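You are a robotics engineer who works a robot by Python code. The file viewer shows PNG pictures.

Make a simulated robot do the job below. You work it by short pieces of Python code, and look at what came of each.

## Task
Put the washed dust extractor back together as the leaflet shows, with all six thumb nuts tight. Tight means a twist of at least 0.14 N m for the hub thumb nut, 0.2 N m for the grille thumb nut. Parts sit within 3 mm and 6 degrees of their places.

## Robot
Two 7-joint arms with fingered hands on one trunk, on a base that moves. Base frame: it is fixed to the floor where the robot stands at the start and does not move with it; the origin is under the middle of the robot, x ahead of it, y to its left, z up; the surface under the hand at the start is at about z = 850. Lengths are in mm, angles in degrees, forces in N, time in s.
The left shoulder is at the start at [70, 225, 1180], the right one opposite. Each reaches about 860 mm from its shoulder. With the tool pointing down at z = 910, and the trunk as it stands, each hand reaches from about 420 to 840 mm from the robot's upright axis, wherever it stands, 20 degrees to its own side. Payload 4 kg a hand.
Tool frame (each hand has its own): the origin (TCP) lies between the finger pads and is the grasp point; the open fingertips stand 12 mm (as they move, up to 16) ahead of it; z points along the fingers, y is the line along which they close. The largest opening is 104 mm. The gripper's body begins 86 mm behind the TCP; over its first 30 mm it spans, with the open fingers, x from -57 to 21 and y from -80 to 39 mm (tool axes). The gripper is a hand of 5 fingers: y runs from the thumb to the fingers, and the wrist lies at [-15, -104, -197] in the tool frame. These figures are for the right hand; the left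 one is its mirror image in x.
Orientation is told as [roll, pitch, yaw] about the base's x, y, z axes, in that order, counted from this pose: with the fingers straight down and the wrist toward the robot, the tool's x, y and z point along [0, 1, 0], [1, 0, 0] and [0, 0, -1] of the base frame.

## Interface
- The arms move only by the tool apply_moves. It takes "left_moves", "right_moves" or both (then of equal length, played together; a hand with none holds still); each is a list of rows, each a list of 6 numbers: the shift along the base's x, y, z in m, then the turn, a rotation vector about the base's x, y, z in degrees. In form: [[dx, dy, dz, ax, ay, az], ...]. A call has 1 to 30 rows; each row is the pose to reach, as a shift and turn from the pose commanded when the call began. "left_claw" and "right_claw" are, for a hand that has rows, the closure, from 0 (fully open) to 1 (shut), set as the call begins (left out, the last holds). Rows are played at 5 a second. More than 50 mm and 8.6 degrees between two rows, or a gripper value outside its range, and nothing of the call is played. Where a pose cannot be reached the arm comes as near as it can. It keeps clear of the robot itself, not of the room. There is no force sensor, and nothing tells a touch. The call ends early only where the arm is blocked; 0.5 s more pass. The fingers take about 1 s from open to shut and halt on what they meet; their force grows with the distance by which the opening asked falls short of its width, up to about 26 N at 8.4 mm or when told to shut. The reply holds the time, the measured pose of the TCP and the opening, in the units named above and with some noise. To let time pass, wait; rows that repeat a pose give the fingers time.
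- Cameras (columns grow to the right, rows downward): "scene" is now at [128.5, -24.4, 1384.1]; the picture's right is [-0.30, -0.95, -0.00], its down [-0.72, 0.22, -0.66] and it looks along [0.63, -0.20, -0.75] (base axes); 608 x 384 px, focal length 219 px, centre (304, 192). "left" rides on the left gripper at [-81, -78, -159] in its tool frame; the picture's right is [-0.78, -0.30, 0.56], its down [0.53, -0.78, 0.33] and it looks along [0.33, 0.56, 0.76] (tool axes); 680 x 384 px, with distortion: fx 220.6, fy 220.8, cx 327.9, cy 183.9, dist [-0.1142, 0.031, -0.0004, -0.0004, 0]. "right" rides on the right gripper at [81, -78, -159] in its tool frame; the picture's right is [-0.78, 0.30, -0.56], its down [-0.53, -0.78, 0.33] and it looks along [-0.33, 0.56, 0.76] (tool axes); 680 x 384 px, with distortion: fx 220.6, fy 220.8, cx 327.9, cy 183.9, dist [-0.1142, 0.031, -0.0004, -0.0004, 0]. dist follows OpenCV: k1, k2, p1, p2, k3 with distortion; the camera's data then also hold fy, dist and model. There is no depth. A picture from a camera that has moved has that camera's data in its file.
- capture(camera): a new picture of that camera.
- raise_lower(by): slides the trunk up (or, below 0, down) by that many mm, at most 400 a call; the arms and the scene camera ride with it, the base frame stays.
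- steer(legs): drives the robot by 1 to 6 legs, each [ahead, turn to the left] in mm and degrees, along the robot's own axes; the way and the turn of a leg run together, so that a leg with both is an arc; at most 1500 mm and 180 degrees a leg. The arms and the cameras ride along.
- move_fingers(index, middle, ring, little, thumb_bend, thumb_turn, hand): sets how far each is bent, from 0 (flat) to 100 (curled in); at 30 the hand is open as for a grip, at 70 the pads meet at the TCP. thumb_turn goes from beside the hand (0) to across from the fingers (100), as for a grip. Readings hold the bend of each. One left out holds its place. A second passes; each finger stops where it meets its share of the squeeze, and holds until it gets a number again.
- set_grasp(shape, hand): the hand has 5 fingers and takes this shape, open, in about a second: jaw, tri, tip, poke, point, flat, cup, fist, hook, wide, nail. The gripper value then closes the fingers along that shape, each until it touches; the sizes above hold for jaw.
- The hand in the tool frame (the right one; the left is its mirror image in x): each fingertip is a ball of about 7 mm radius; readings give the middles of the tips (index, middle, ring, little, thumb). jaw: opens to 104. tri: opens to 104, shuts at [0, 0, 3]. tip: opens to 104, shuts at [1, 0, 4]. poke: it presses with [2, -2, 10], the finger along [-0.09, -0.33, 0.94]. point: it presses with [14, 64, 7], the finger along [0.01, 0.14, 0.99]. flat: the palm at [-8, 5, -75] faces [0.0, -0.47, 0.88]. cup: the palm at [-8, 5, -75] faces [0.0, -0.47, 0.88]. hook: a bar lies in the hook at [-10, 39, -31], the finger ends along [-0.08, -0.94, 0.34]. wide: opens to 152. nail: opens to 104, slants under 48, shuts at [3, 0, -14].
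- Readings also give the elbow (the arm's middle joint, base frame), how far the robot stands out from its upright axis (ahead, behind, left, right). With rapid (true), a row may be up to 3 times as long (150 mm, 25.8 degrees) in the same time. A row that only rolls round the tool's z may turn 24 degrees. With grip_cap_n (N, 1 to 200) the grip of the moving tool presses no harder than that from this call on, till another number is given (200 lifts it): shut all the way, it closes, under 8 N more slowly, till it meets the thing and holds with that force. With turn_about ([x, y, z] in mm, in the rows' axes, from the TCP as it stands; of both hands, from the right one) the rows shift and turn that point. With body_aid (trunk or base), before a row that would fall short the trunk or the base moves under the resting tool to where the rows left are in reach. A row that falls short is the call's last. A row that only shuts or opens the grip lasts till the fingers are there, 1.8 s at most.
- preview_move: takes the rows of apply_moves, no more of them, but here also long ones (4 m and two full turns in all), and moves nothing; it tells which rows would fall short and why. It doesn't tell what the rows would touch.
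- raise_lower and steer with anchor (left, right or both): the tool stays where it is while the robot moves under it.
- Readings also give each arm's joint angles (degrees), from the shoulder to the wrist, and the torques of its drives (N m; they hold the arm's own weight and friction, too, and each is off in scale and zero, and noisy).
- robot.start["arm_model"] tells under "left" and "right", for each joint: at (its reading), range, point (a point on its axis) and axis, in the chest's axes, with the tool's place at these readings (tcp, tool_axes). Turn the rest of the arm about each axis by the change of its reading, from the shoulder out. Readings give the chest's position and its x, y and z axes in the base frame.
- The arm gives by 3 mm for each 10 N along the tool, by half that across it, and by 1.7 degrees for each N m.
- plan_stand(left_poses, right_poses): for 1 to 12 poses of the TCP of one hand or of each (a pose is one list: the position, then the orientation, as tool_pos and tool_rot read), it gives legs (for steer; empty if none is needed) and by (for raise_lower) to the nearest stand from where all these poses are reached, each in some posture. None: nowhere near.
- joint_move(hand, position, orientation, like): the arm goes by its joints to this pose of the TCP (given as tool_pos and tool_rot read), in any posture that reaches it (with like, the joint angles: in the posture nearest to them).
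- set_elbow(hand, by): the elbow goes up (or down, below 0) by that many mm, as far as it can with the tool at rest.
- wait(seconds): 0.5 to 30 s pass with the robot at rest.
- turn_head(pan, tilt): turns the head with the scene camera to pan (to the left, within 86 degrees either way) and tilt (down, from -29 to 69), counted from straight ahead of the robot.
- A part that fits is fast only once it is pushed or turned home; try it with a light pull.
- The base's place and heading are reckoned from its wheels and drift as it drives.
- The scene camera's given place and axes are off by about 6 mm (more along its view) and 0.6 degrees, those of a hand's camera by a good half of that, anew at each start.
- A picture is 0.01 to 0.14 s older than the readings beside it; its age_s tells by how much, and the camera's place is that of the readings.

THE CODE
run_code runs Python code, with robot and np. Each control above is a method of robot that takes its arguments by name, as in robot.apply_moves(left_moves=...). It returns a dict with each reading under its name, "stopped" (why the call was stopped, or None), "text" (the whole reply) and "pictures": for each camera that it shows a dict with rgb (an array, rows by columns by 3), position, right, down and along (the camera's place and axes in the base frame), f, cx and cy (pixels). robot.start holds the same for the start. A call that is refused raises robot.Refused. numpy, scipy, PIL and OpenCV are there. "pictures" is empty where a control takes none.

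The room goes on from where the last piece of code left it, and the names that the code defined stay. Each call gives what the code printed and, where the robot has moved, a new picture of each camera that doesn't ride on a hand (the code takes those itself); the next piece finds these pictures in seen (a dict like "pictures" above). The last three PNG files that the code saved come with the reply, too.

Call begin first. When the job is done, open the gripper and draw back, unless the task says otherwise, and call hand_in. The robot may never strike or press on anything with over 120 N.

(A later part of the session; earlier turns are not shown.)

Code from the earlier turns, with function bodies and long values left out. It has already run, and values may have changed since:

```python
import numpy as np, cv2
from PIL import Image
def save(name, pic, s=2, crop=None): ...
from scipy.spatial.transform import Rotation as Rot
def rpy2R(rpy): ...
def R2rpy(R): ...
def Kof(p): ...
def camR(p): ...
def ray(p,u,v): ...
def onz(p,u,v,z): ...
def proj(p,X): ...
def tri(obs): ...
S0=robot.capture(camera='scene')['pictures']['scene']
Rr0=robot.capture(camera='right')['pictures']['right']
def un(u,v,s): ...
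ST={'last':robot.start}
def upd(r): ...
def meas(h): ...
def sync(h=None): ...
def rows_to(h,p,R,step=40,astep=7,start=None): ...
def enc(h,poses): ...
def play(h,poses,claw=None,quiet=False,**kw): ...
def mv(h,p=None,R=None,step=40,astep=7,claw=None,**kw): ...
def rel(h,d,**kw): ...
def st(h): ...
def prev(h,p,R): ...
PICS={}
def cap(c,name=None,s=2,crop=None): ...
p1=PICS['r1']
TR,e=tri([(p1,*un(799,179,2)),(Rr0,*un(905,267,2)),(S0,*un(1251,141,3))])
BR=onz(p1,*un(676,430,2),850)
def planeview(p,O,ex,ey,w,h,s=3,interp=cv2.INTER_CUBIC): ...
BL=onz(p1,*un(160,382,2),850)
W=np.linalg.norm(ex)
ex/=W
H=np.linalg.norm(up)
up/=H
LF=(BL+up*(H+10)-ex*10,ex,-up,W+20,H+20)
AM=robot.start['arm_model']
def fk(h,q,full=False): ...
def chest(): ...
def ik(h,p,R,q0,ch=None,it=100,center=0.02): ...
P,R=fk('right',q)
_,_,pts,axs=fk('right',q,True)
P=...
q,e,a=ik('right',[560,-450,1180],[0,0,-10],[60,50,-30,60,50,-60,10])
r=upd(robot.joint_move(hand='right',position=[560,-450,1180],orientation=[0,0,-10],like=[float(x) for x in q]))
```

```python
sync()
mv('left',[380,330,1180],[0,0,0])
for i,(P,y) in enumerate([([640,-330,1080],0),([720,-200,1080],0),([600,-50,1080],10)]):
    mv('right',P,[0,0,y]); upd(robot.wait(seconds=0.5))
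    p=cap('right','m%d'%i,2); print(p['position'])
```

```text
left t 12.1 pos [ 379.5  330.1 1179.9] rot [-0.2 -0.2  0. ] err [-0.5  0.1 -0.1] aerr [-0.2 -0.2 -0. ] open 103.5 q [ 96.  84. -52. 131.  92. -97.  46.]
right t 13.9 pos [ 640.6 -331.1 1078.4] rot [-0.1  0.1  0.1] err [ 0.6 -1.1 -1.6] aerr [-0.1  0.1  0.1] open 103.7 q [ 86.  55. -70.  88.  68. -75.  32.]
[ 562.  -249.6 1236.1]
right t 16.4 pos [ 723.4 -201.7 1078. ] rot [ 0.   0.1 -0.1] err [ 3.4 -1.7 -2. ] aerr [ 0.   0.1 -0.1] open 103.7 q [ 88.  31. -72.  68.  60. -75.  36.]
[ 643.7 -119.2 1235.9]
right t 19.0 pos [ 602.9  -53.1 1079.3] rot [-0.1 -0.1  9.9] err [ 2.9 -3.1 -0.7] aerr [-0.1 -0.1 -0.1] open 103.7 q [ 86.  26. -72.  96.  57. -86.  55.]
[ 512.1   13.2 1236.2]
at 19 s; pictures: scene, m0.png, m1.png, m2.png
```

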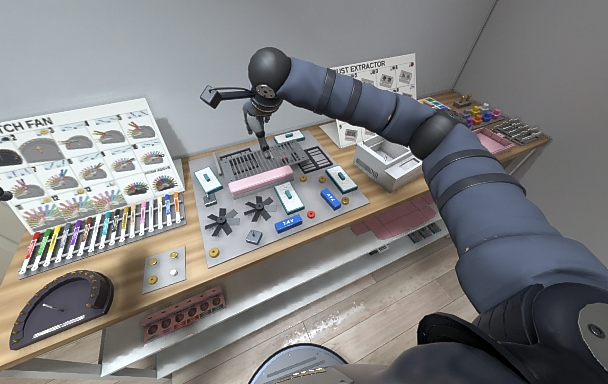

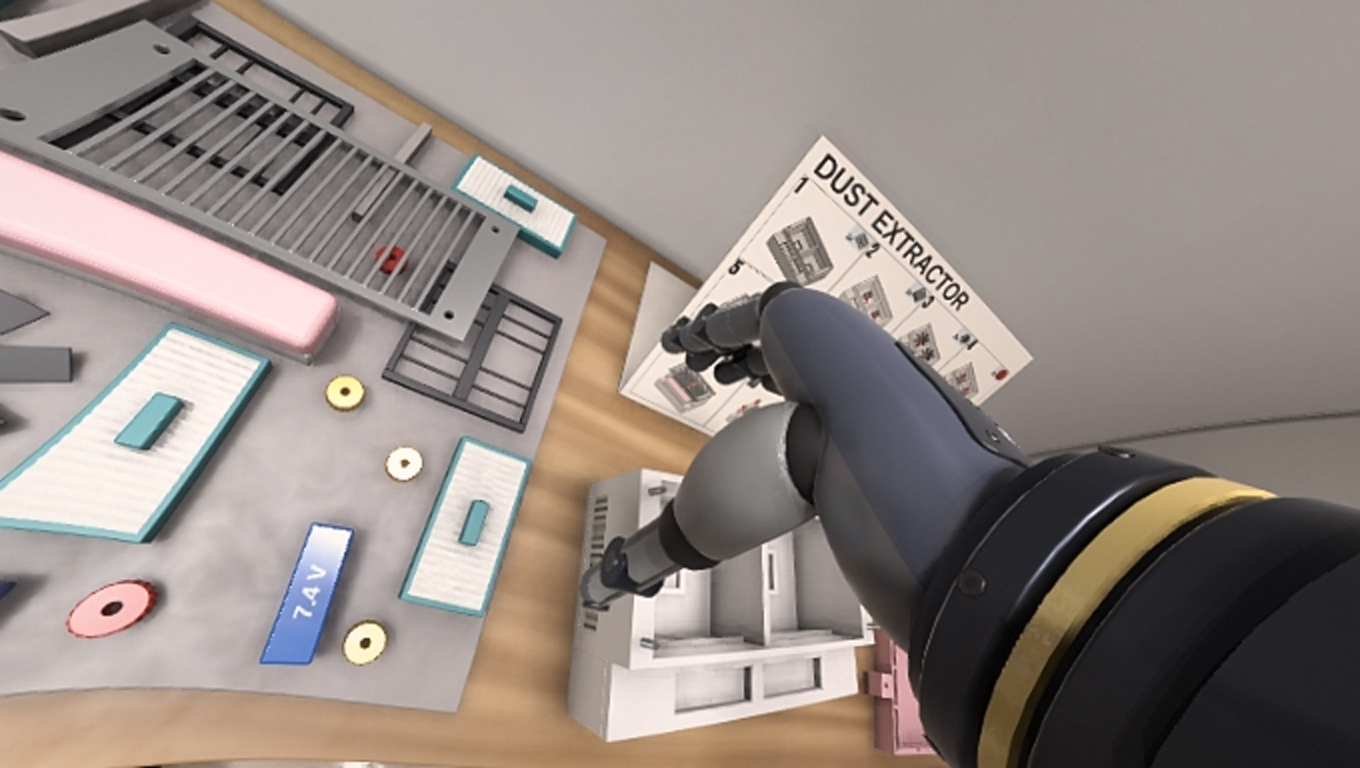

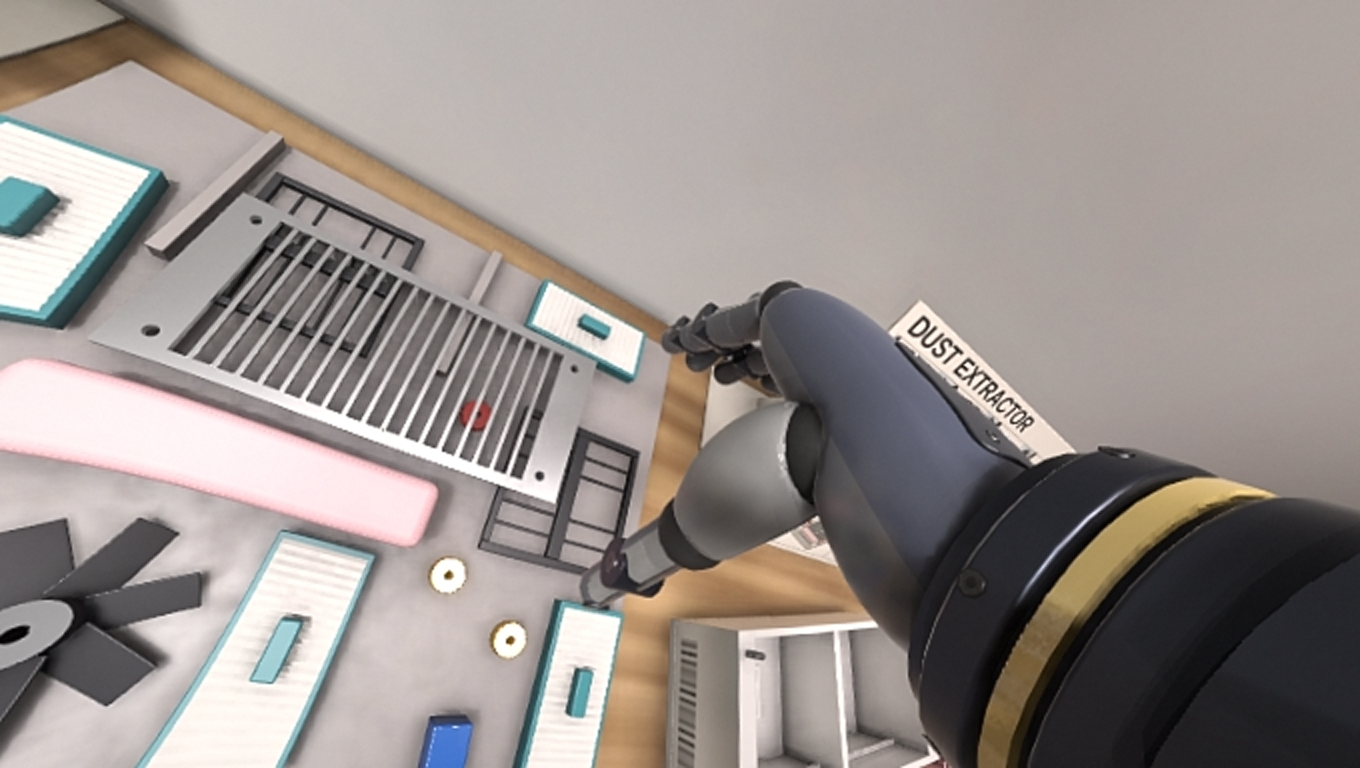

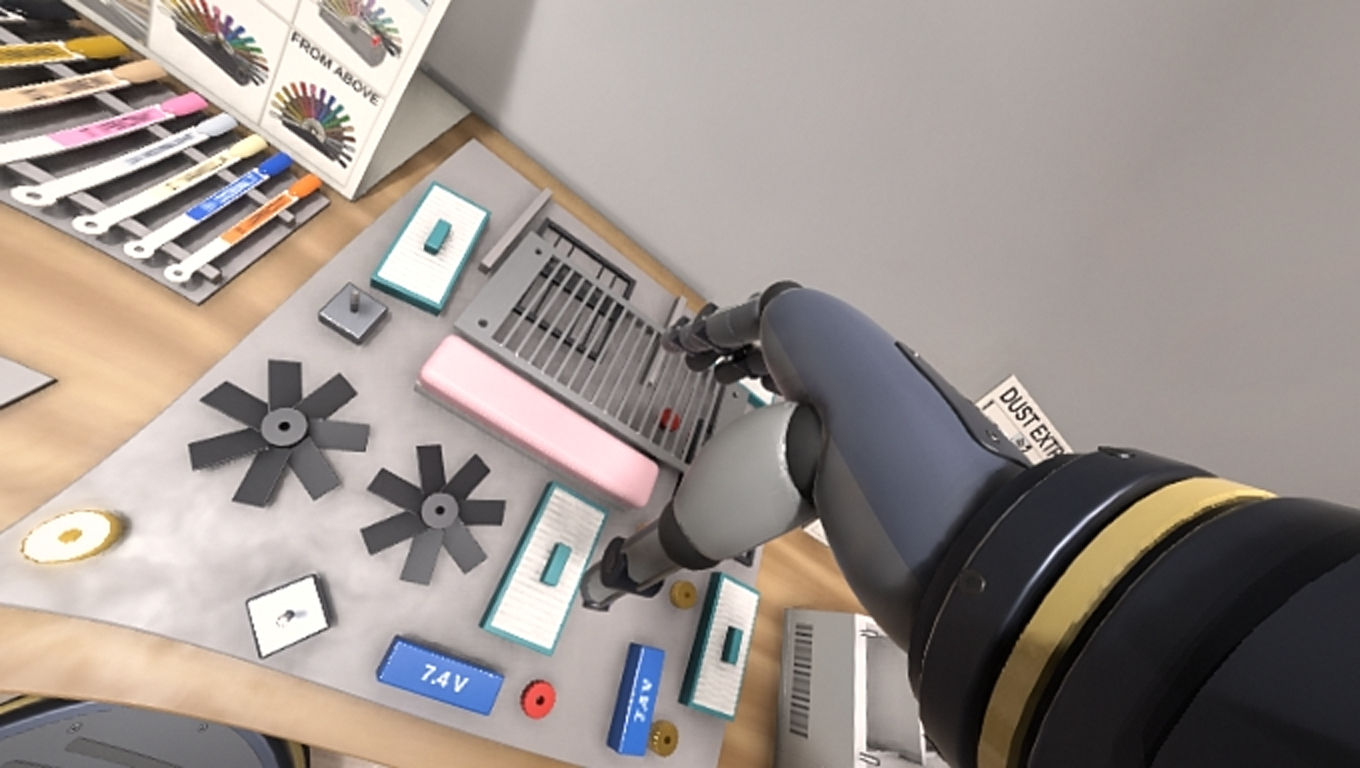

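```python
m0,m1,m2=PICS['m0'],PICS['m1'],PICS['m2']
def T2(*obs,s=2):
    return tri([(PICS[n] if isinstance(n,str) else n,*un(u,v,s)) for n,u,v in obs])
print('hole FL',T2(('m0',12,115),('m1',150,330),('m2',483,322)))
print('hole BL',T2(('m0',161,48),('m1',256,219),('m2',538,251)))
print('hole BR',T2(('m0',495,229),('m1',574,368),('m2',735,394),('r2',357,174)))
print('hole FR',T2(('m0',449,315),('m1',539,475),('r2',321,247)))
print('red under',T2(('m0',391,258),('m1',476,414),('m2',670,419),('r2',265,207)))
print('brass1',T2(('m0',345,391),('m1',448,574),('r2',235,316)))
print('brass2',T2(('m0',404,463),('m1',508,638),('r2',295,368),('m2',684,595)))
print('brass3',T2(('m0',366,642),('r2',276,504),('m2',666,740)))
print('red',T2(('m0',112,608),('r2',46,486),('m2',539,700)))
print('matBR',T2(('m0',606,240),('r2',473,175)))
print('matFR',T2(('m0',457,711),('r2',364,555)))
print('matBL',T2(('m1',131,61),('m2',474,139)))
def topview(p,x0,x1,y0,y1,z,s=2,grid=50,name=None):
    im=planeview(p,np.array([x1,y1,z],float),np.array([0,-1.,0]),np.array([-1.,0,0]),y1-y0,x1-x0,s).copy()
    if grid:
        for x in np.arange(np.ceil(x0/grid)*grid,x1,grid):
            v=int(round((x1-x)*s)); cv2.line(im,(0,v),(12,v),(255,255,0),1); cv2.putText(im,str(int(x)),(14,v+4),0,0.45,(255,0,0),1)
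            for y in np.arange(np.ceil(y0/grid)*grid,y1,grid):
                cv2.drawMarker(im,(int(round((y1-y)*s)),v),(0,255,0),cv2.MARKER_CROSS,5,1)
        for y in np.arange(np.ceil(y0/grid)*grid,y1,grid):
            u=int(round((y1-y)*s)); cv2.line(im,(u,0),(u,12),(255,255,0),1); cv2.putText(im,str(int(y)),(u-14,26),0,0.45,(255,0,0),1)
    if name: Image.fromarray(im).save(name+'.png')
    return im
topview(m1,400,1000,-420,260,860,2,name='t1');topview(m2,400,1000,-420,260,860,2,name='t2');
print(ST['last']['text'])
```

```text
hole FL (array([707.4,  59.1, 871.8]), [0.8, 0.8, 0.6])
hole BL (array([810.1,  73.6, 873.2]), [0.1, 0.7, 0.6])
hole BR (array([ 848.3, -197. ,  881.6]), [0.4, 0.7, 0.4, 0.2])
hole FR (array([ 746.3, -211.5,  879.8]), [1.1, 0.5, 1.1])
red under (array([ 769.2, -144.6,  866.4]), [0.7, 1.2, 0.9, 0.7])
brass1 (array([ 652.4, -184.1,  868.9]), [0.5, 0.2, 0.4])
brass2 (array([ 627.4, -247.1,  866.2]), [0.7, 0.6, 1.1, 1.1])
brass3 (array([ 513.8, -286.9,  868.3]), [0.6, 0.4, 0.3])
red (array([ 494.3, -163.1,  866.9]), [0.6, 0.4, 0.4])
matBR (array([ 953.6, -296.5,  857.2]), [0.9, 0.9])
matFR (array([ 491.8, -366.2,  860.6]), [0.3, 0.3])
matBL (array([872.4, 210.4, 863.2]), [0.8, 0.8])
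clock: 19.5
left_tool_pos: [380.5, 330.1, 1179.5]
left_tool_rot: [0.0, 0.1, 0.0]
left_opening: 103.5
left_shape: jaw
left_bend: [30.0, 30.0, 30.0, 30.0, 30.0, 97.0]
left_fingertips: [[-5.7, 58.0, 2.5], [11.5, 58.9, 3.3], [28.0, 60.0, 0.7], [43.1, 57.3, -19.3], [0.2, -58.9, 2.0]]
left_joint angles: [94.9, 85.8, -53.5, 132.5, 91.4, -94.8, 46.1]
left_joint torques: [6.5, -1.25, 6.1, -1.0, -0.27, 0.44, -0.04]
left_elbow: [107.6, 550.3, 1219.5]
right_tool_pos: [602.9, -52.9, 1079.4]
right_tool_rot: [-0.1, -0.1, 9.9]
right_opening: 103.7
right_shape: jaw
right_bend: [30.0, 30.0, 30.0, 30.0, 30.0, 97.0]
right_fingertips: [[6.8, 57.5, 2.6], [-11.0, 58.6, 4.0], [-28.4, 59.4, 0.0], [-42.9, 56.4, -19.6], [-0.4, -59.3, 2.1]]
right_joint angles: [85.9, 26.3, -71.6, 95.5, 56.7, -85.9, 54.8]
right_joint torques: [18.15, -0.27, 7.82, 0.48, -0.63, 0.46, -0.05]
right_elbow: [373.6, -353.1, 1188.7]
trunk travel left (down, up): [-695.0, 245.0]
robot x, y, heading: [-0.3, -2.5, 0.1]
stands out: [682.0, 270.0, 623.0, 427.0]
chest position: [-0.9, 0.3, 1202.6]
chest axes: [[1.0, 0.0, -0.0002], [0.0, 1.0, -0.0001], [0.0002, 0.0001, 1.0]]
head pan, tilt: [-17.3, 48.9]
at 19 s; pictures: t1.png, t2.png
```

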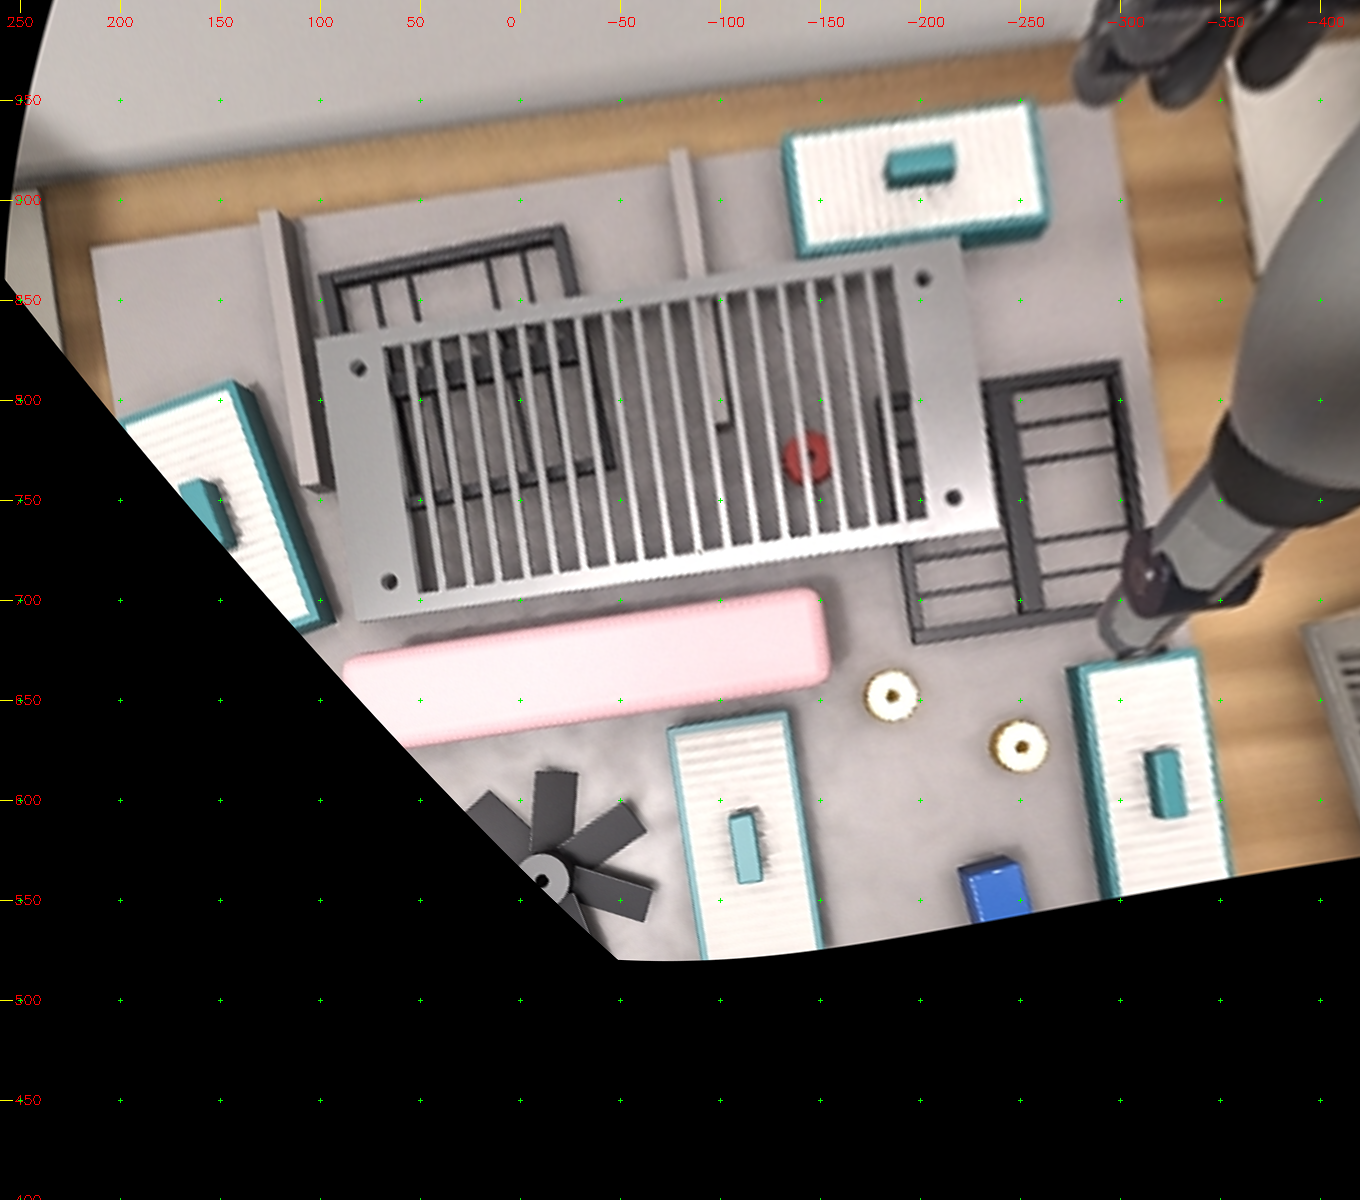

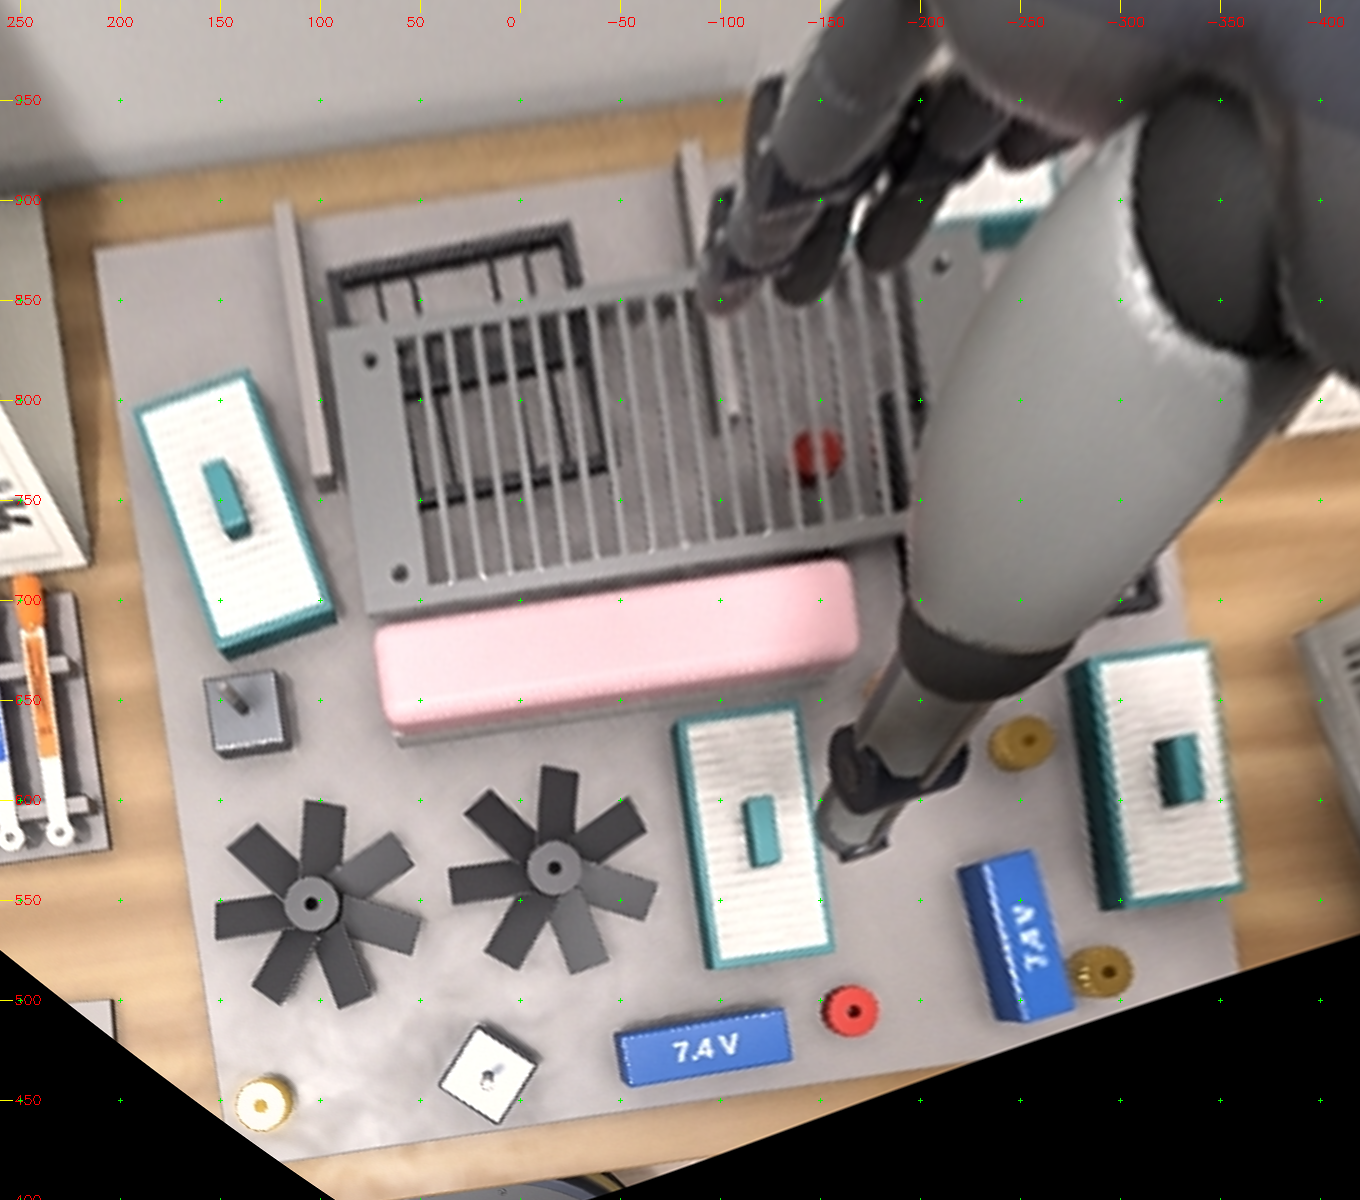

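```python
mv('right',[540,-150,1150],[0,0,0])
r=upd(robot.steer(legs=[[0,-40],[150,0],[0,40]]))
print(r['stopped']); upd(robot.wait(seconds=1)); print(ST['last']['text']); sync()
```

```text
right t 20.7 pos [ 540.7 -152.3 1151.1] rot [ 0.2 -0.4 -0.1] err [ 0.7 -2.3  1.1] aerr [ 0.2 -0.4 -0.1] open 103.7 q [ 93.  42. -67. 111.  66. -97.  62.]
None
clock: 27.4
left_tool_pos: [497.1, 227.4, 1180.0]
left_tool_rot: [0.0, 0.2, -0.4]
left_opening: 103.5
left_shape: jaw
left_bend: [30.0, 30.0, 30.0, 30.0, 30.0, 97.0]
left_fingertips: [[-5.7, 58.0, 2.5], [11.5, 58.9, 3.3], [28.0, 60.0, 0.7], [43.1, 57.3, -19.3], [0.2, -58.9, 2.0]]
left_joint angles: [94.8, 85.7, -53.3, 132.5, 91.5, -95.0, 46.1]
left_joint torques: [6.42, -0.98, 5.98, -0.88, -0.28, 0.45, -0.03]
left_elbow: [225.8, 451.6, 1216.5]
right_tool_pos: [657.0, -255.5, 1150.2]
right_tool_rot: [-0.1, 0.0, -0.5]
right_opening: 103.7
right_shape: jaw
right_bend: [30.0, 30.0, 30.0, 30.0, 30.0, 97.0]
right_fingertips: [[6.8, 57.5, 2.6], [-11.0, 58.6, 4.0], [-28.4, 59.4, 0.0], [-42.9, 56.4, -19.6], [-0.4, -59.3, 2.1]]
right_joint angles: [93.3, 41.6, -67.2, 110.3, 66.5, -97.5, 62.2]
right_joint torques: [15.59, -0.64, 7.32, -0.85, -0.69, 0.38, -0.05]
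right_elbow: [442.7, -532.0, 1226.2]
trunk travel left (down, up): [-698.0, 242.0]
robot x, y, heading: [113.7, -97.8, -0.5]
stands out: [618.0, 270.0, 623.0, 504.0]
chest position: [115.4, -99.9, 1202.0]
chest axes: [[1.0, -0.0063, -0.0001], [0.0063, 1.0, -0.0001], [0.0001, 0.0001, 1.0]]
head pan, tilt: [-17.3, 48.9]
at 27 s; pictures: scene
```

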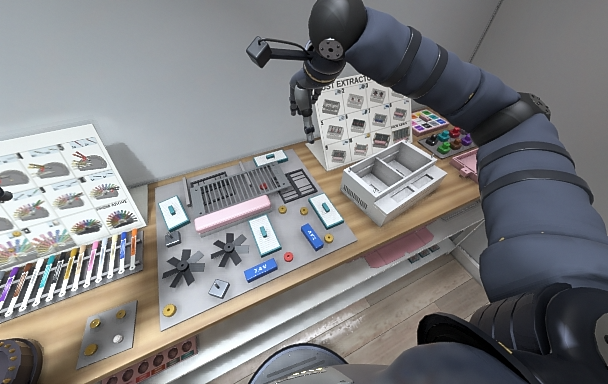

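```python
ps=[robot.capture(camera='right') for i in range(6)]
print(ps[0].keys())
for r in ps:
    p=r['pictures']['right']; print(p['position'],p['along']*1000,p['age_s'],p['rgb'].astype(float).mean(), np.abs(p['rgb'].astype(float)-ps[0]['pictures']['right']['rgb']).mean())
for i in range(4):
    upd(robot.wait(seconds=0.5)); print(ST['last']['clock'],ST['last']['right_tool_pos'],ST['last']['right_tool_rot'],ST['last']['right_joint torques'])
```

```text
dict_keys(['stopped', 'text', 'taken', 'pictures'])
[ 578.3 -172.4 1309.2] [ 552.4 -339.  -761.6] 0.075 137.46121834150327 0.0
[ 578.3 -172.4 1309.2] [ 552.4 -339.  -761.6] 0.075 138.64785539215686 1.343921058006536
[ 578.3 -172.4 1309.2] [ 552.4 -339.  -761.6] 0.075 135.61049836601308 1.9231643178104576
[ 578.3 -172.4 1309.2] [ 552.4 -339.  -761.6] 0.075 145.93961397058823 8.481758067810457
[ 578.3 -172.4 1309.2] [ 552.4 -339.  -761.6] 0.075 131.91222681781045 5.556211703431373
[ 578.3 -172.4 1309.2] [ 552.4 -339.  -761.6] 0.075 132.93134829452615 4.542099417892157
27.9 [657.0, -255.4, 1150.3] [-0.1, 0.0, -0.5] [15.51, -0.63, 7.37, -0.88, -0.68, 0.37, -0.05]
28.4 [657.0, -255.4, 1150.3] [-0.1, 0.0, -0.5] [15.48, -0.53, 7.35, -0.85, -0.68, 0.36, -0.06]
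28.9 [657.0, -255.4, 1150.2] [-0.1, 0.0, -0.5] [15.46, -0.42, 7.43, -0.85, -0.68, 0.37, -0.05]
29.4 [657.0, -255.4, 1150.2] [-0.1, 0.0, -0.5] [15.48, -0.49, 7.31, -0.85, -0.68, 0.36, -0.03]
at 29 s; pictures: scene
```

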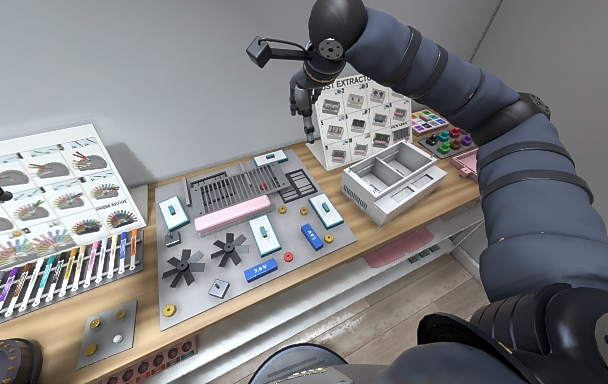

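```python
def cap(c,name=None,s=2,crop=None,n=3,show=True,settle=True):
    if settle: upd(robot.wait(seconds=0.5))
    ps=[robot.capture(camera=c)['pictures'][c] for i in range(n)]
    p=dict(ps[0]); p['rgb']=np.clip(np.mean([q['rgb'].astype(float) for q in ps],0)+.5,0,255).astype(np.uint8)
    p['cam']=c; p['pos0']=np.array(p['position']); p['R0']=camR(p); p['read']={k:v for k,v in ST['last'].items() if k not in('pictures','text')}
    if c in CAL: applycal(p)
    if name:
        PICS[name]=p
        if show: save(name+'.png',p,s,crop)
    return p
CAL={}
def applycal(p):
    w,t=CAL[p['cam']][:2]
    R=p['R0']@Rot.from_rotvec(w).as_matrix()
    p['position']=p['pos0']+p['R0']@t; p['right'],p['down'],p['along']=R.T
views=[([640,-260,1040],[0,0,0]),([600,-280,1020],[0,0,-45]),([620,-220,1020],[0,0,45]),([600,-100,1020],[0,0,85]),([620,-60,1020],[0,0,40]),([580,-80,1020],[0,0,0]),([560,-130,1020],[0,0,-35]),([640,-150,1010],[-15,10,0]),([720,-120,1020],[10,15,10]),([780,-160,1020],[0,0,10])]
for i,(P,a) in enumerate(views):
    r=mv('right',P,a)
    cap('right','c%d'%i,show=False)
im=np.vstack([np.hstack([PICS['c%d'%(2*j+i)]['rgb'] for i in range(2)]) for j in range(5)]);Image.fromarray(im).save('all.png')
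```

```text
right t 30.5 pos [ 639.2 -260.2 1038.6] rot [ 0.  -0.1  0.1] err [-0.8 -0.2 -1.4] aerr [ 0.  -0.1  0.1] open 103.7 q [ 80.  47. -73. 120.  55. -89.  68.]
right t 32.8 pos [ 599.1 -278.3 1018.7] rot [ -0.1  -0.3 -44.9] err [-0.9  1.7 -1.3] aerr [-0.3 -0.1  0.1] open 103.7 q [  86.   39.  -84.  122.   57. -116.  118.]
right t 36.2 pos [ 619.4 -220.7 1021.7] rot [-0.1 -0.3 45.1] err [-0.6 -0.7  1.7] aerr [ 0.1 -0.3  0.1] open 103.7 q [ 83.  52. -79. 116.  76. -62.  21.]
right t 38.4 pos [ 598.2  -98.4 1019.4] rot [-0.2 -0.1 85.2] err [-1.8  1.6 -0.6] aerr [ 0.1 -0.2  0.2] open 103.7 q [ 82.  32. -78. 101.  96. -64. -19.]
right t 40.7 pos [ 617.7  -57.3 1019.8] rot [ 0.3 -0.1 39.8] err [-2.3  2.7 -0.2] aerr [ 0.3  0.1 -0.2] open 103.7 q [ 88.  24. -85. 108.  63. -68.  48.]
right t 42.8 pos [ 577.5  -78.1 1019.6] rot [ 0.  -0.3 -0.3] err [-2.5  1.9 -0.4] aerr [-0.  -0.3 -0.3] open 103.7 q [ 89.  16. -86. 117.  53. -99.  96.]
right t 44.8 pos [ 557.  -129.5 1021.7] rot [  0.2  -0.2 -34.8] err [-3.   0.5  1.7] aerr [ 0.  -0.3  0.2] open 103.7 q [ 101.   14.  -97.  117.   71. -108.  134.]
right t 46.9 pos [ 640.  -148.9 1009.6] rot [-14.9  10.1   0.3] err [ 0.   1.1 -0.4] aerr [0.1 0.1 0.3] open 103.7 q [ 102.   18. -102.  100.   71.  -88.   76.]
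right t 48.7 pos [ 719.6 -118.8 1019.3] rot [10.1 14.9 10. ] err [-0.4  1.2 -0.7] aerr [ 0.1 -0.1 -0. ] open 103.7 q [ 93.  22. -91.  80.  82. -70.  55.]
right t 50.3 pos [ 781.8 -159.5 1022.1] rot [ 0.1  0.  10.3] err [1.8 0.5 2.1] aerr [0.1 0.  0.3] open 103.7 q [ 97.  23. -97.  81.  68. -62.  54.]
at 51 s; pictures: scene, all.png
```

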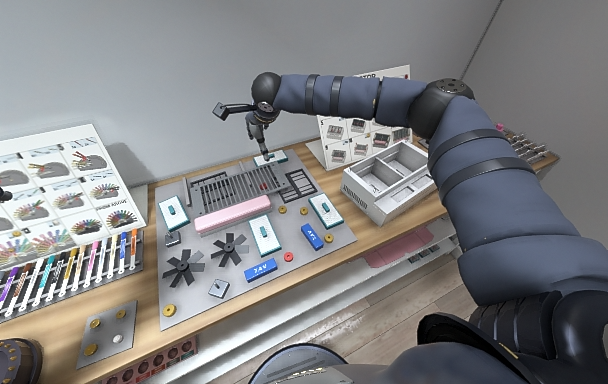

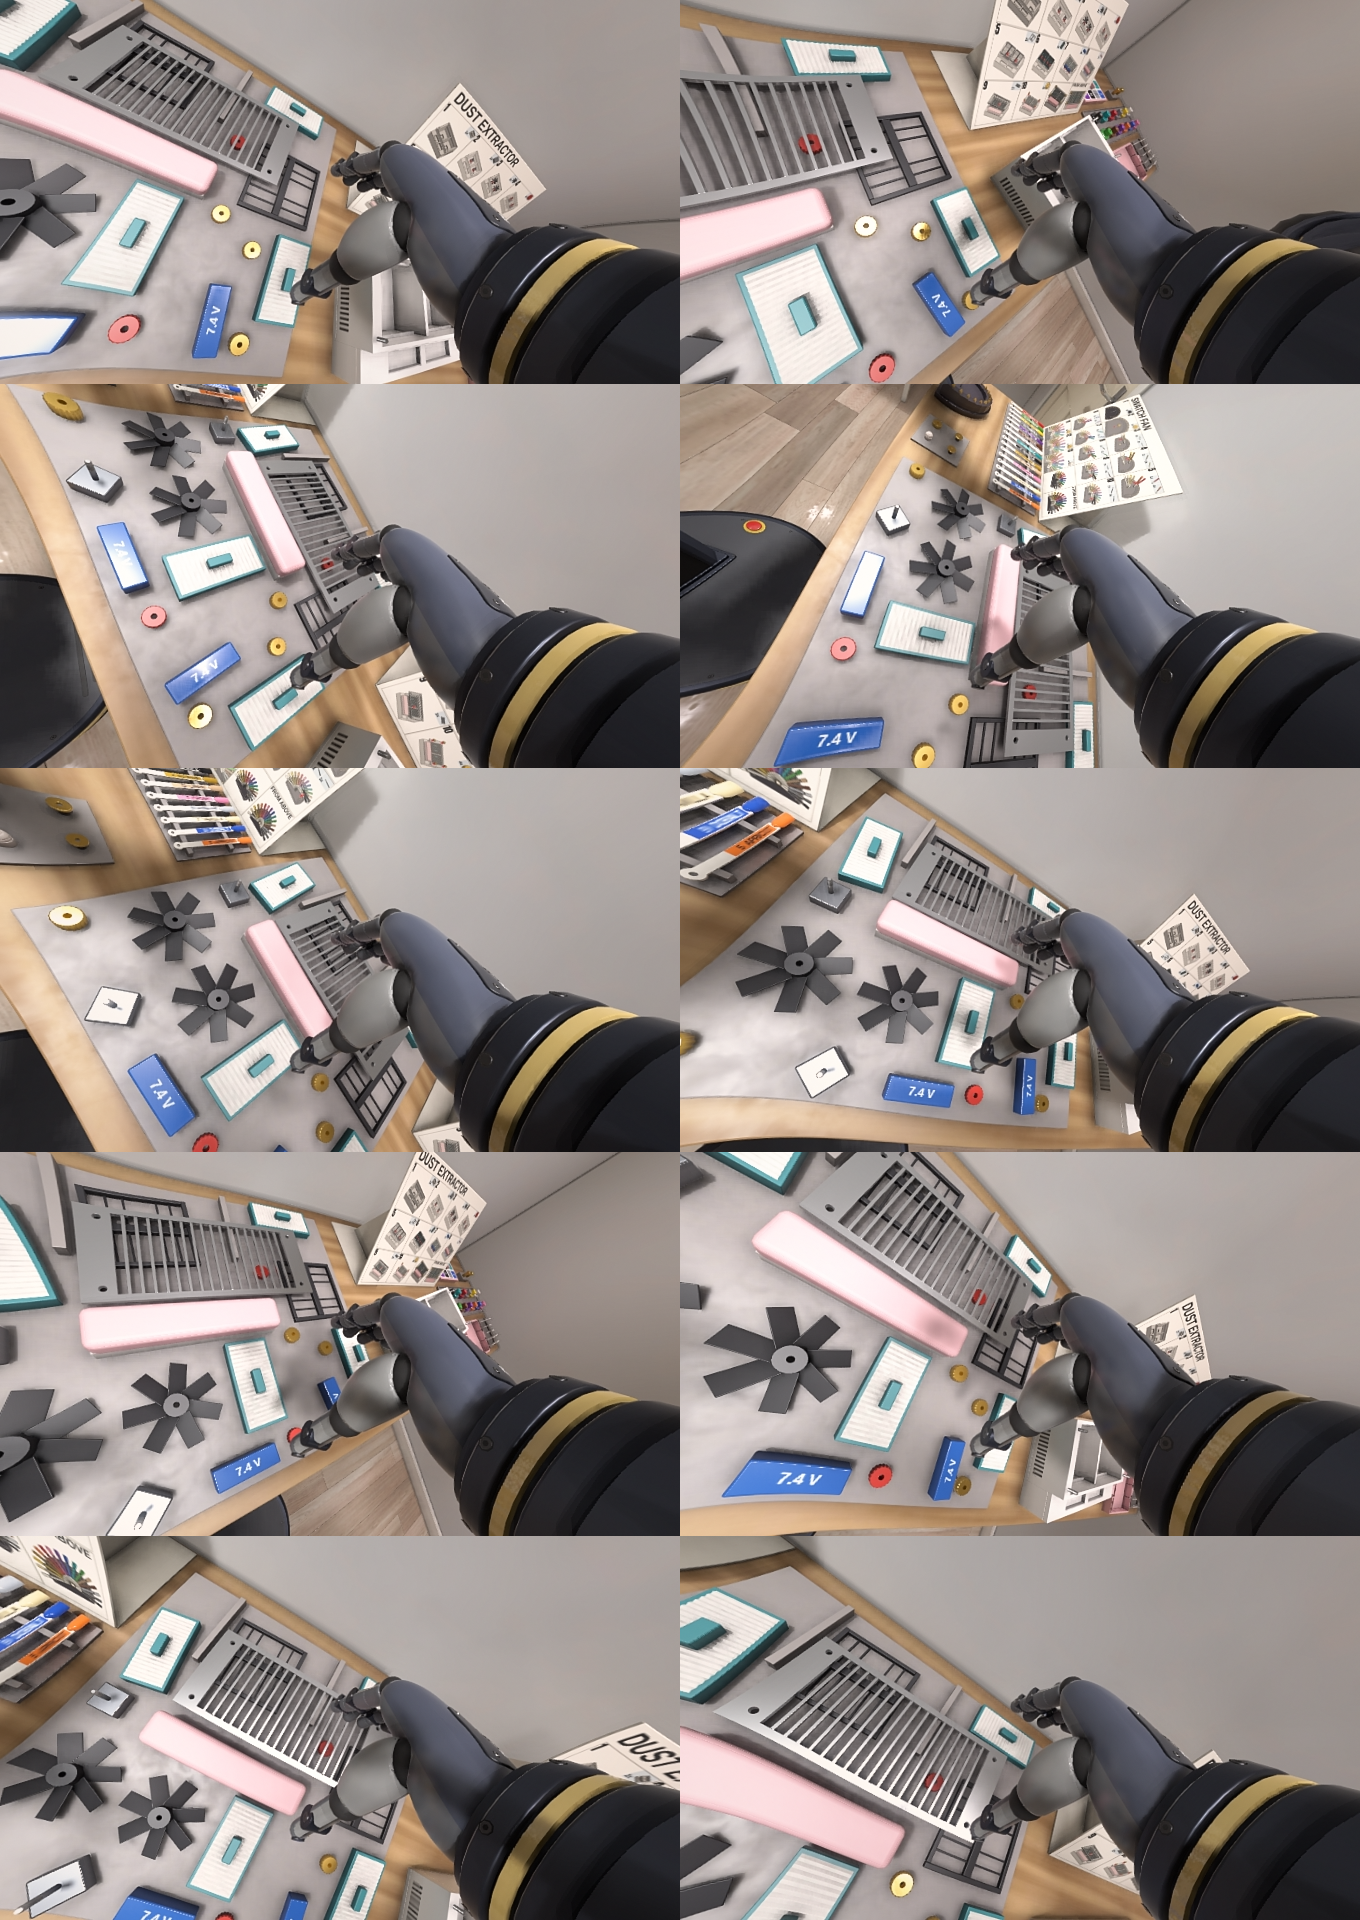

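```python
from scipy import ndimage as ndi
from scipy.optimize import least_squares
st('right')
FE={'gFL':[707.4,59.1,871.8],'gBL':[810.1,73.6,873.2],'gBR':[848.3,-197,881.6],'gFR':[746.3,-211.5,879.8],'b1':[652.4,-184.1,868],'b2':[627.4,-247.1,868],'b3':[513.8,-286.9,868],'red':[494.3,-163.1,867],'b4':[448,127,868],'fA':[547,100,878],'fB':[563,-15,878]}
def patch(p,X,hw=16,s=4):
    return planeview(p,np.array([X[0]+hw,X[1]+hw,X[2]]),np.array([0,-1.,0]),np.array([-1.,0,0]),2*hw,2*hw,s)
def findhole(p,X,hw=16,s=4,rs=7,rh=3):
    im=patch(p,X,hw,s); g=im.astype(float).max(2)
    if (g==0).mean()>0.02: return None,im,0
    g=np.log(g+10)
    d=ndi.gaussian_filter(g,rh*s*1.1)-ndi.gaussian_filter(g,rh*s*0.55)
    yy,xx=np.mgrid[:g.shape[0],:g.shape[1]]
    d[np.hypot(yy-hw*s,xx-hw*s)>rs*s]=-9
    v,u=np.unravel_index(d.argmax(),d.shape)
    Y=np.array([X[0]+hw-v/s,X[1]+hw-u/s,X[2]])
    im=im.copy();cv2.circle(im,(int(u),int(v)),int(rh*s*1.3),(0,255,0),1)
    return Y,im,d.max()
def detect(names,FE,**kw):
    obs=[];rows=[]
    for n in names:
        row=[]
        for k,X in FE.items():
            Y,im,sc=findhole(PICS[n],np.array(X),**kw)
            im=im.copy()
            if Y is not None:
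                cv2.putText(im,'%s %s %.2f'%(n,k,sc),(2,12),0,0.4,(0,255,255),1)
                obs.append((n,k,proj(PICS[n],Y)[0],sc))
            row.append(im)
        rows.append(np.hstack(row))
    Image.fromarray(np.vstack(rows)).save('det.png');return obs
obs=detect(['c%d'%i for i in range(10)],FE)
```

```text
right t 50.8 pos [ 781.6 -159.3 1022. ] rot [ 0.1  0.  10.2] err [1.6 0.7 2. ] aerr [0.1 0.  0.2] open 103.7 q [ 97.  23. -97.  81.  68. -62.  55.]
at 51 s; pictures: det.png
```

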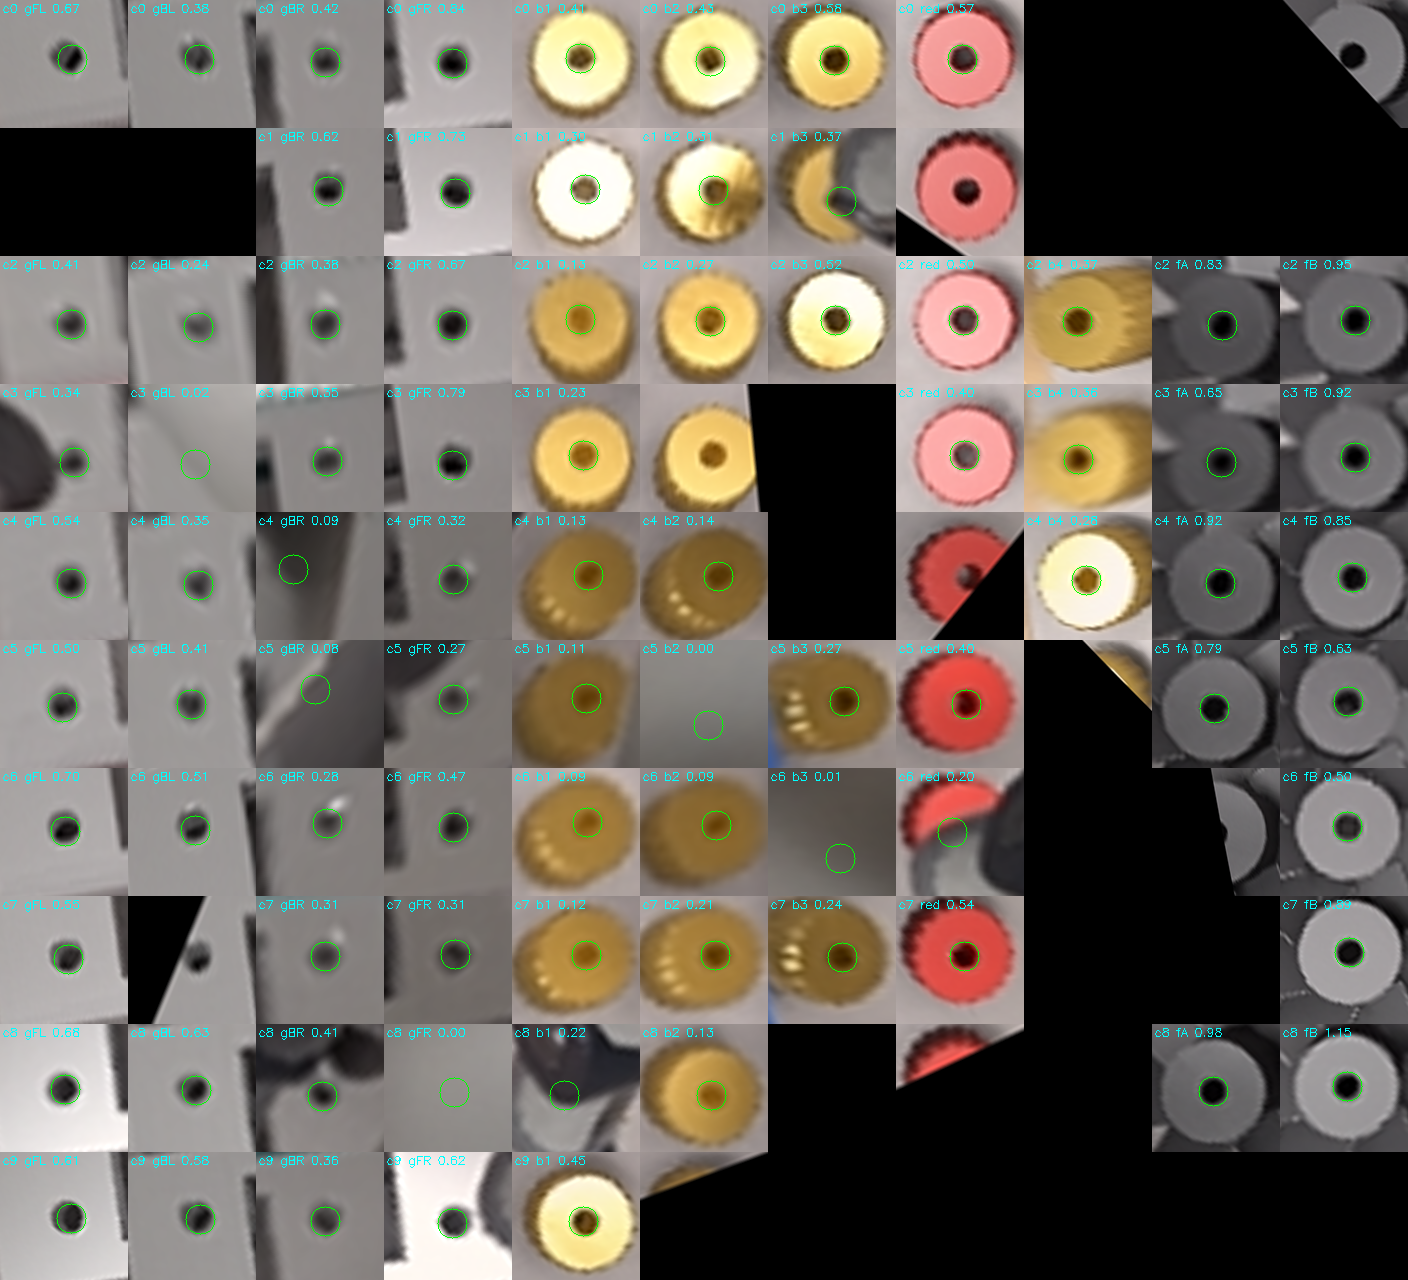

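```python
bad={('c1','b3'),('c3','gBL'),('c4','gBR'),('c5','gBR'),('c5','b2'),('c6','b3'),('c6','red'),('c8','gFR'),('c8','b1'),('c8','gBR')}
ob=[o for o in obs if (o[0],o[1]) not in bad]
def bundle(ob,FE,cam,fix=False,pv=0):
    keys=[k for k in FE if sum(o[1]==k for o in ob)>=2]; ob=[o for o in ob if o[1] in keys]
    names=sorted({o[0] for o in ob})
    def res(x):
        w=x[:3]/1000;t=x[3:6];Xs=x[6:].reshape(-1,3);out=[]
        ps={}
        for n in names:
            p=dict(PICS[n]);R=p['R0']@Rot.from_rotvec(w).as_matrix()
            p['position']=p['pos0']+p['R0']@t;p['right'],p['down'],p['along']=R.T;ps[n]=p
        for n,k,uv,sc in ob: out.append(proj(ps[n],Xs[keys.index(k)])[0]-uv)
        return np.r_[np.concatenate(out),x[:3]/6*0.3,x[3:6]/3*0.3]
    x0=np.r_[np.zeros(6),np.array([FE[k] for k in keys],float).ravel()]
    s=least_squares(res,x0,loss='soft_l1',f_scale=0.5)
    r=s.fun[:-6].reshape(-1,2);print('rms',np.sqrt((r**2).mean()),'w mrad',s.x[:3],'t',s.x[3:6])
    C=np.linalg.inv(s.jac.T@s.jac)*(r**2).mean();print('sd',np.sqrt(np.diag(C))[:9])
    for n in names: print(n,np.round(np.mean([r[i] for i,o in enumerate(ob) if o[0]==n],0),2).tolist(),end='; ')
    print()
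    return s.x[:3]/1000,s.x[3:6],{k:s.x[6+3*i:9+3*i] for i,k in enumerate(keys)}
w,t,FE2=bundle(ob,FE,'right')
for k,v in FE2.items():print(k,v)
```

```text
rms 0.433866424464612 w mrad [ 0.9 -1.5 -1.8] t [ 2.   0.9 -0.6]
sd [2.  1.7 1.3 0.8 0.8 0.7 0.5 0.6 1.2]
c0 [-0.32, 0.13]; c1 [-0.17, -0.55]; c2 [-0.14, -0.12]; c3 [0.44, 0.45]; c4 [-0.23, -0.32]; c5 [0.09, 0.11]; c6 [0.56, 0.2]; c7 [-0.32, 0.61]; c8 [0.34, -0.22]; c9 [0.04, -0.84]; 
gFL [707.5  58.  870.5]
gBL [810.8  72.8 871.9]
gBR [ 847.4 -199.1  883. ]
gFR [ 744.9 -213.3  882.1]
b1 [ 651.7 -186.5  872.5]
b2 [ 626.9 -249.4  872.2]
b3 [ 514.7 -288.7  871.9]
red [ 494.7 -165.6  868.7]
b4 [448.  123.6 872.8]
fA [545.4  99.2 877.7]
fB [563.4 -17.6 877.3]
at 51 s; pictures: none, as the robot has not moved
```

```python
CAL['right']=(w,t)
for i in range(10): applycal(PICS['c%d'%i])
mv('right',[700,-330,1090],[0,0,10])
views=[([700,-560,1080],[0,0,10]),([700,-680,1060],[0,0,0]),([620,-640,1060],[0,0,-20]),([690,-760,1060],[0,0,0]),([640,-520,1060],[0,0,-40])]
for i,(P,a) in enumerate(views):
    r=mv('right',P,a)
    cap('right','h%d'%i,show=False)
im=np.vstack([PICS['h%d'%i]['rgb'][:,:480] for i in range(2)]);Image.fromarray(cv2.resize(im,None,fx=2.5,fy=2.5,interpolation=cv2.INTER_CUBIC)).save('a.png')
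im=np.vstack([PICS['h%d'%i]['rgb'][:,:480] for i in range(2,4)]);Image.fromarray(cv2.resize(im,None,fx=2.5,fy=2.5,interpolation=cv2.INTER_CUBIC)).save('b.png')
save('c.png',PICS['h4'],2)
```

```text
right t 52.6 pos [ 697.4 -329.1 1089.4] rot [ 0.1 -0.1 10.3] err [-2.6  0.9 -0.6] aerr [ 0.1 -0.1  0.3] open 103.7 q [103.  55. -93. 105.  75. -68.  43.]
right t 54.4 pos [ 698.8 -559.7 1083.4] rot [ 0.1  0.  10.3] err [-1.2  0.3  3.4] aerr [0.1 0.  0.3] open 103.7 q [ 99.  73. -89.  85.  91. -64.   2.]
right t 56.3 pos [ 699.4 -680.2 1060.4] rot [-0.1  0.1  0.1] err [-0.6 -0.2  0.4] aerr [-0.1  0.1  0.1] open 103.7 q [ 95.  74. -86.  67.  93. -62.  -8.]
right t 57.9 pos [ 619.5 -639.5 1059.9] rot [  0.   -0.1 -20.2] err [-0.5  0.5 -0.1] aerr [-0.  -0.1 -0.2] open 103.7 q [ 95.  88. -86.  99.  72. -67.  33.]
right t 60.4 pos [ 690.6 -759.6 1058.4] rot [ 0.2 -0.2  0. ] err [ 0.6  0.4 -1.6] aerr [ 0.2 -0.2  0. ] open 103.7 q [ 92.  70. -81.  46.  99. -65. -27.]
right t 63.3 pos [ 636.6 -518.  1058.7] rot [  0.   -0.5 -40.2] err [-3.4  2.  -1.3] aerr [-0.3 -0.4 -0.2] open 103.7 q [ 91.  74. -82. 112.  57. -90.  76.]
at 64 s; pictures: scene, a.png, b.png, c.png
```

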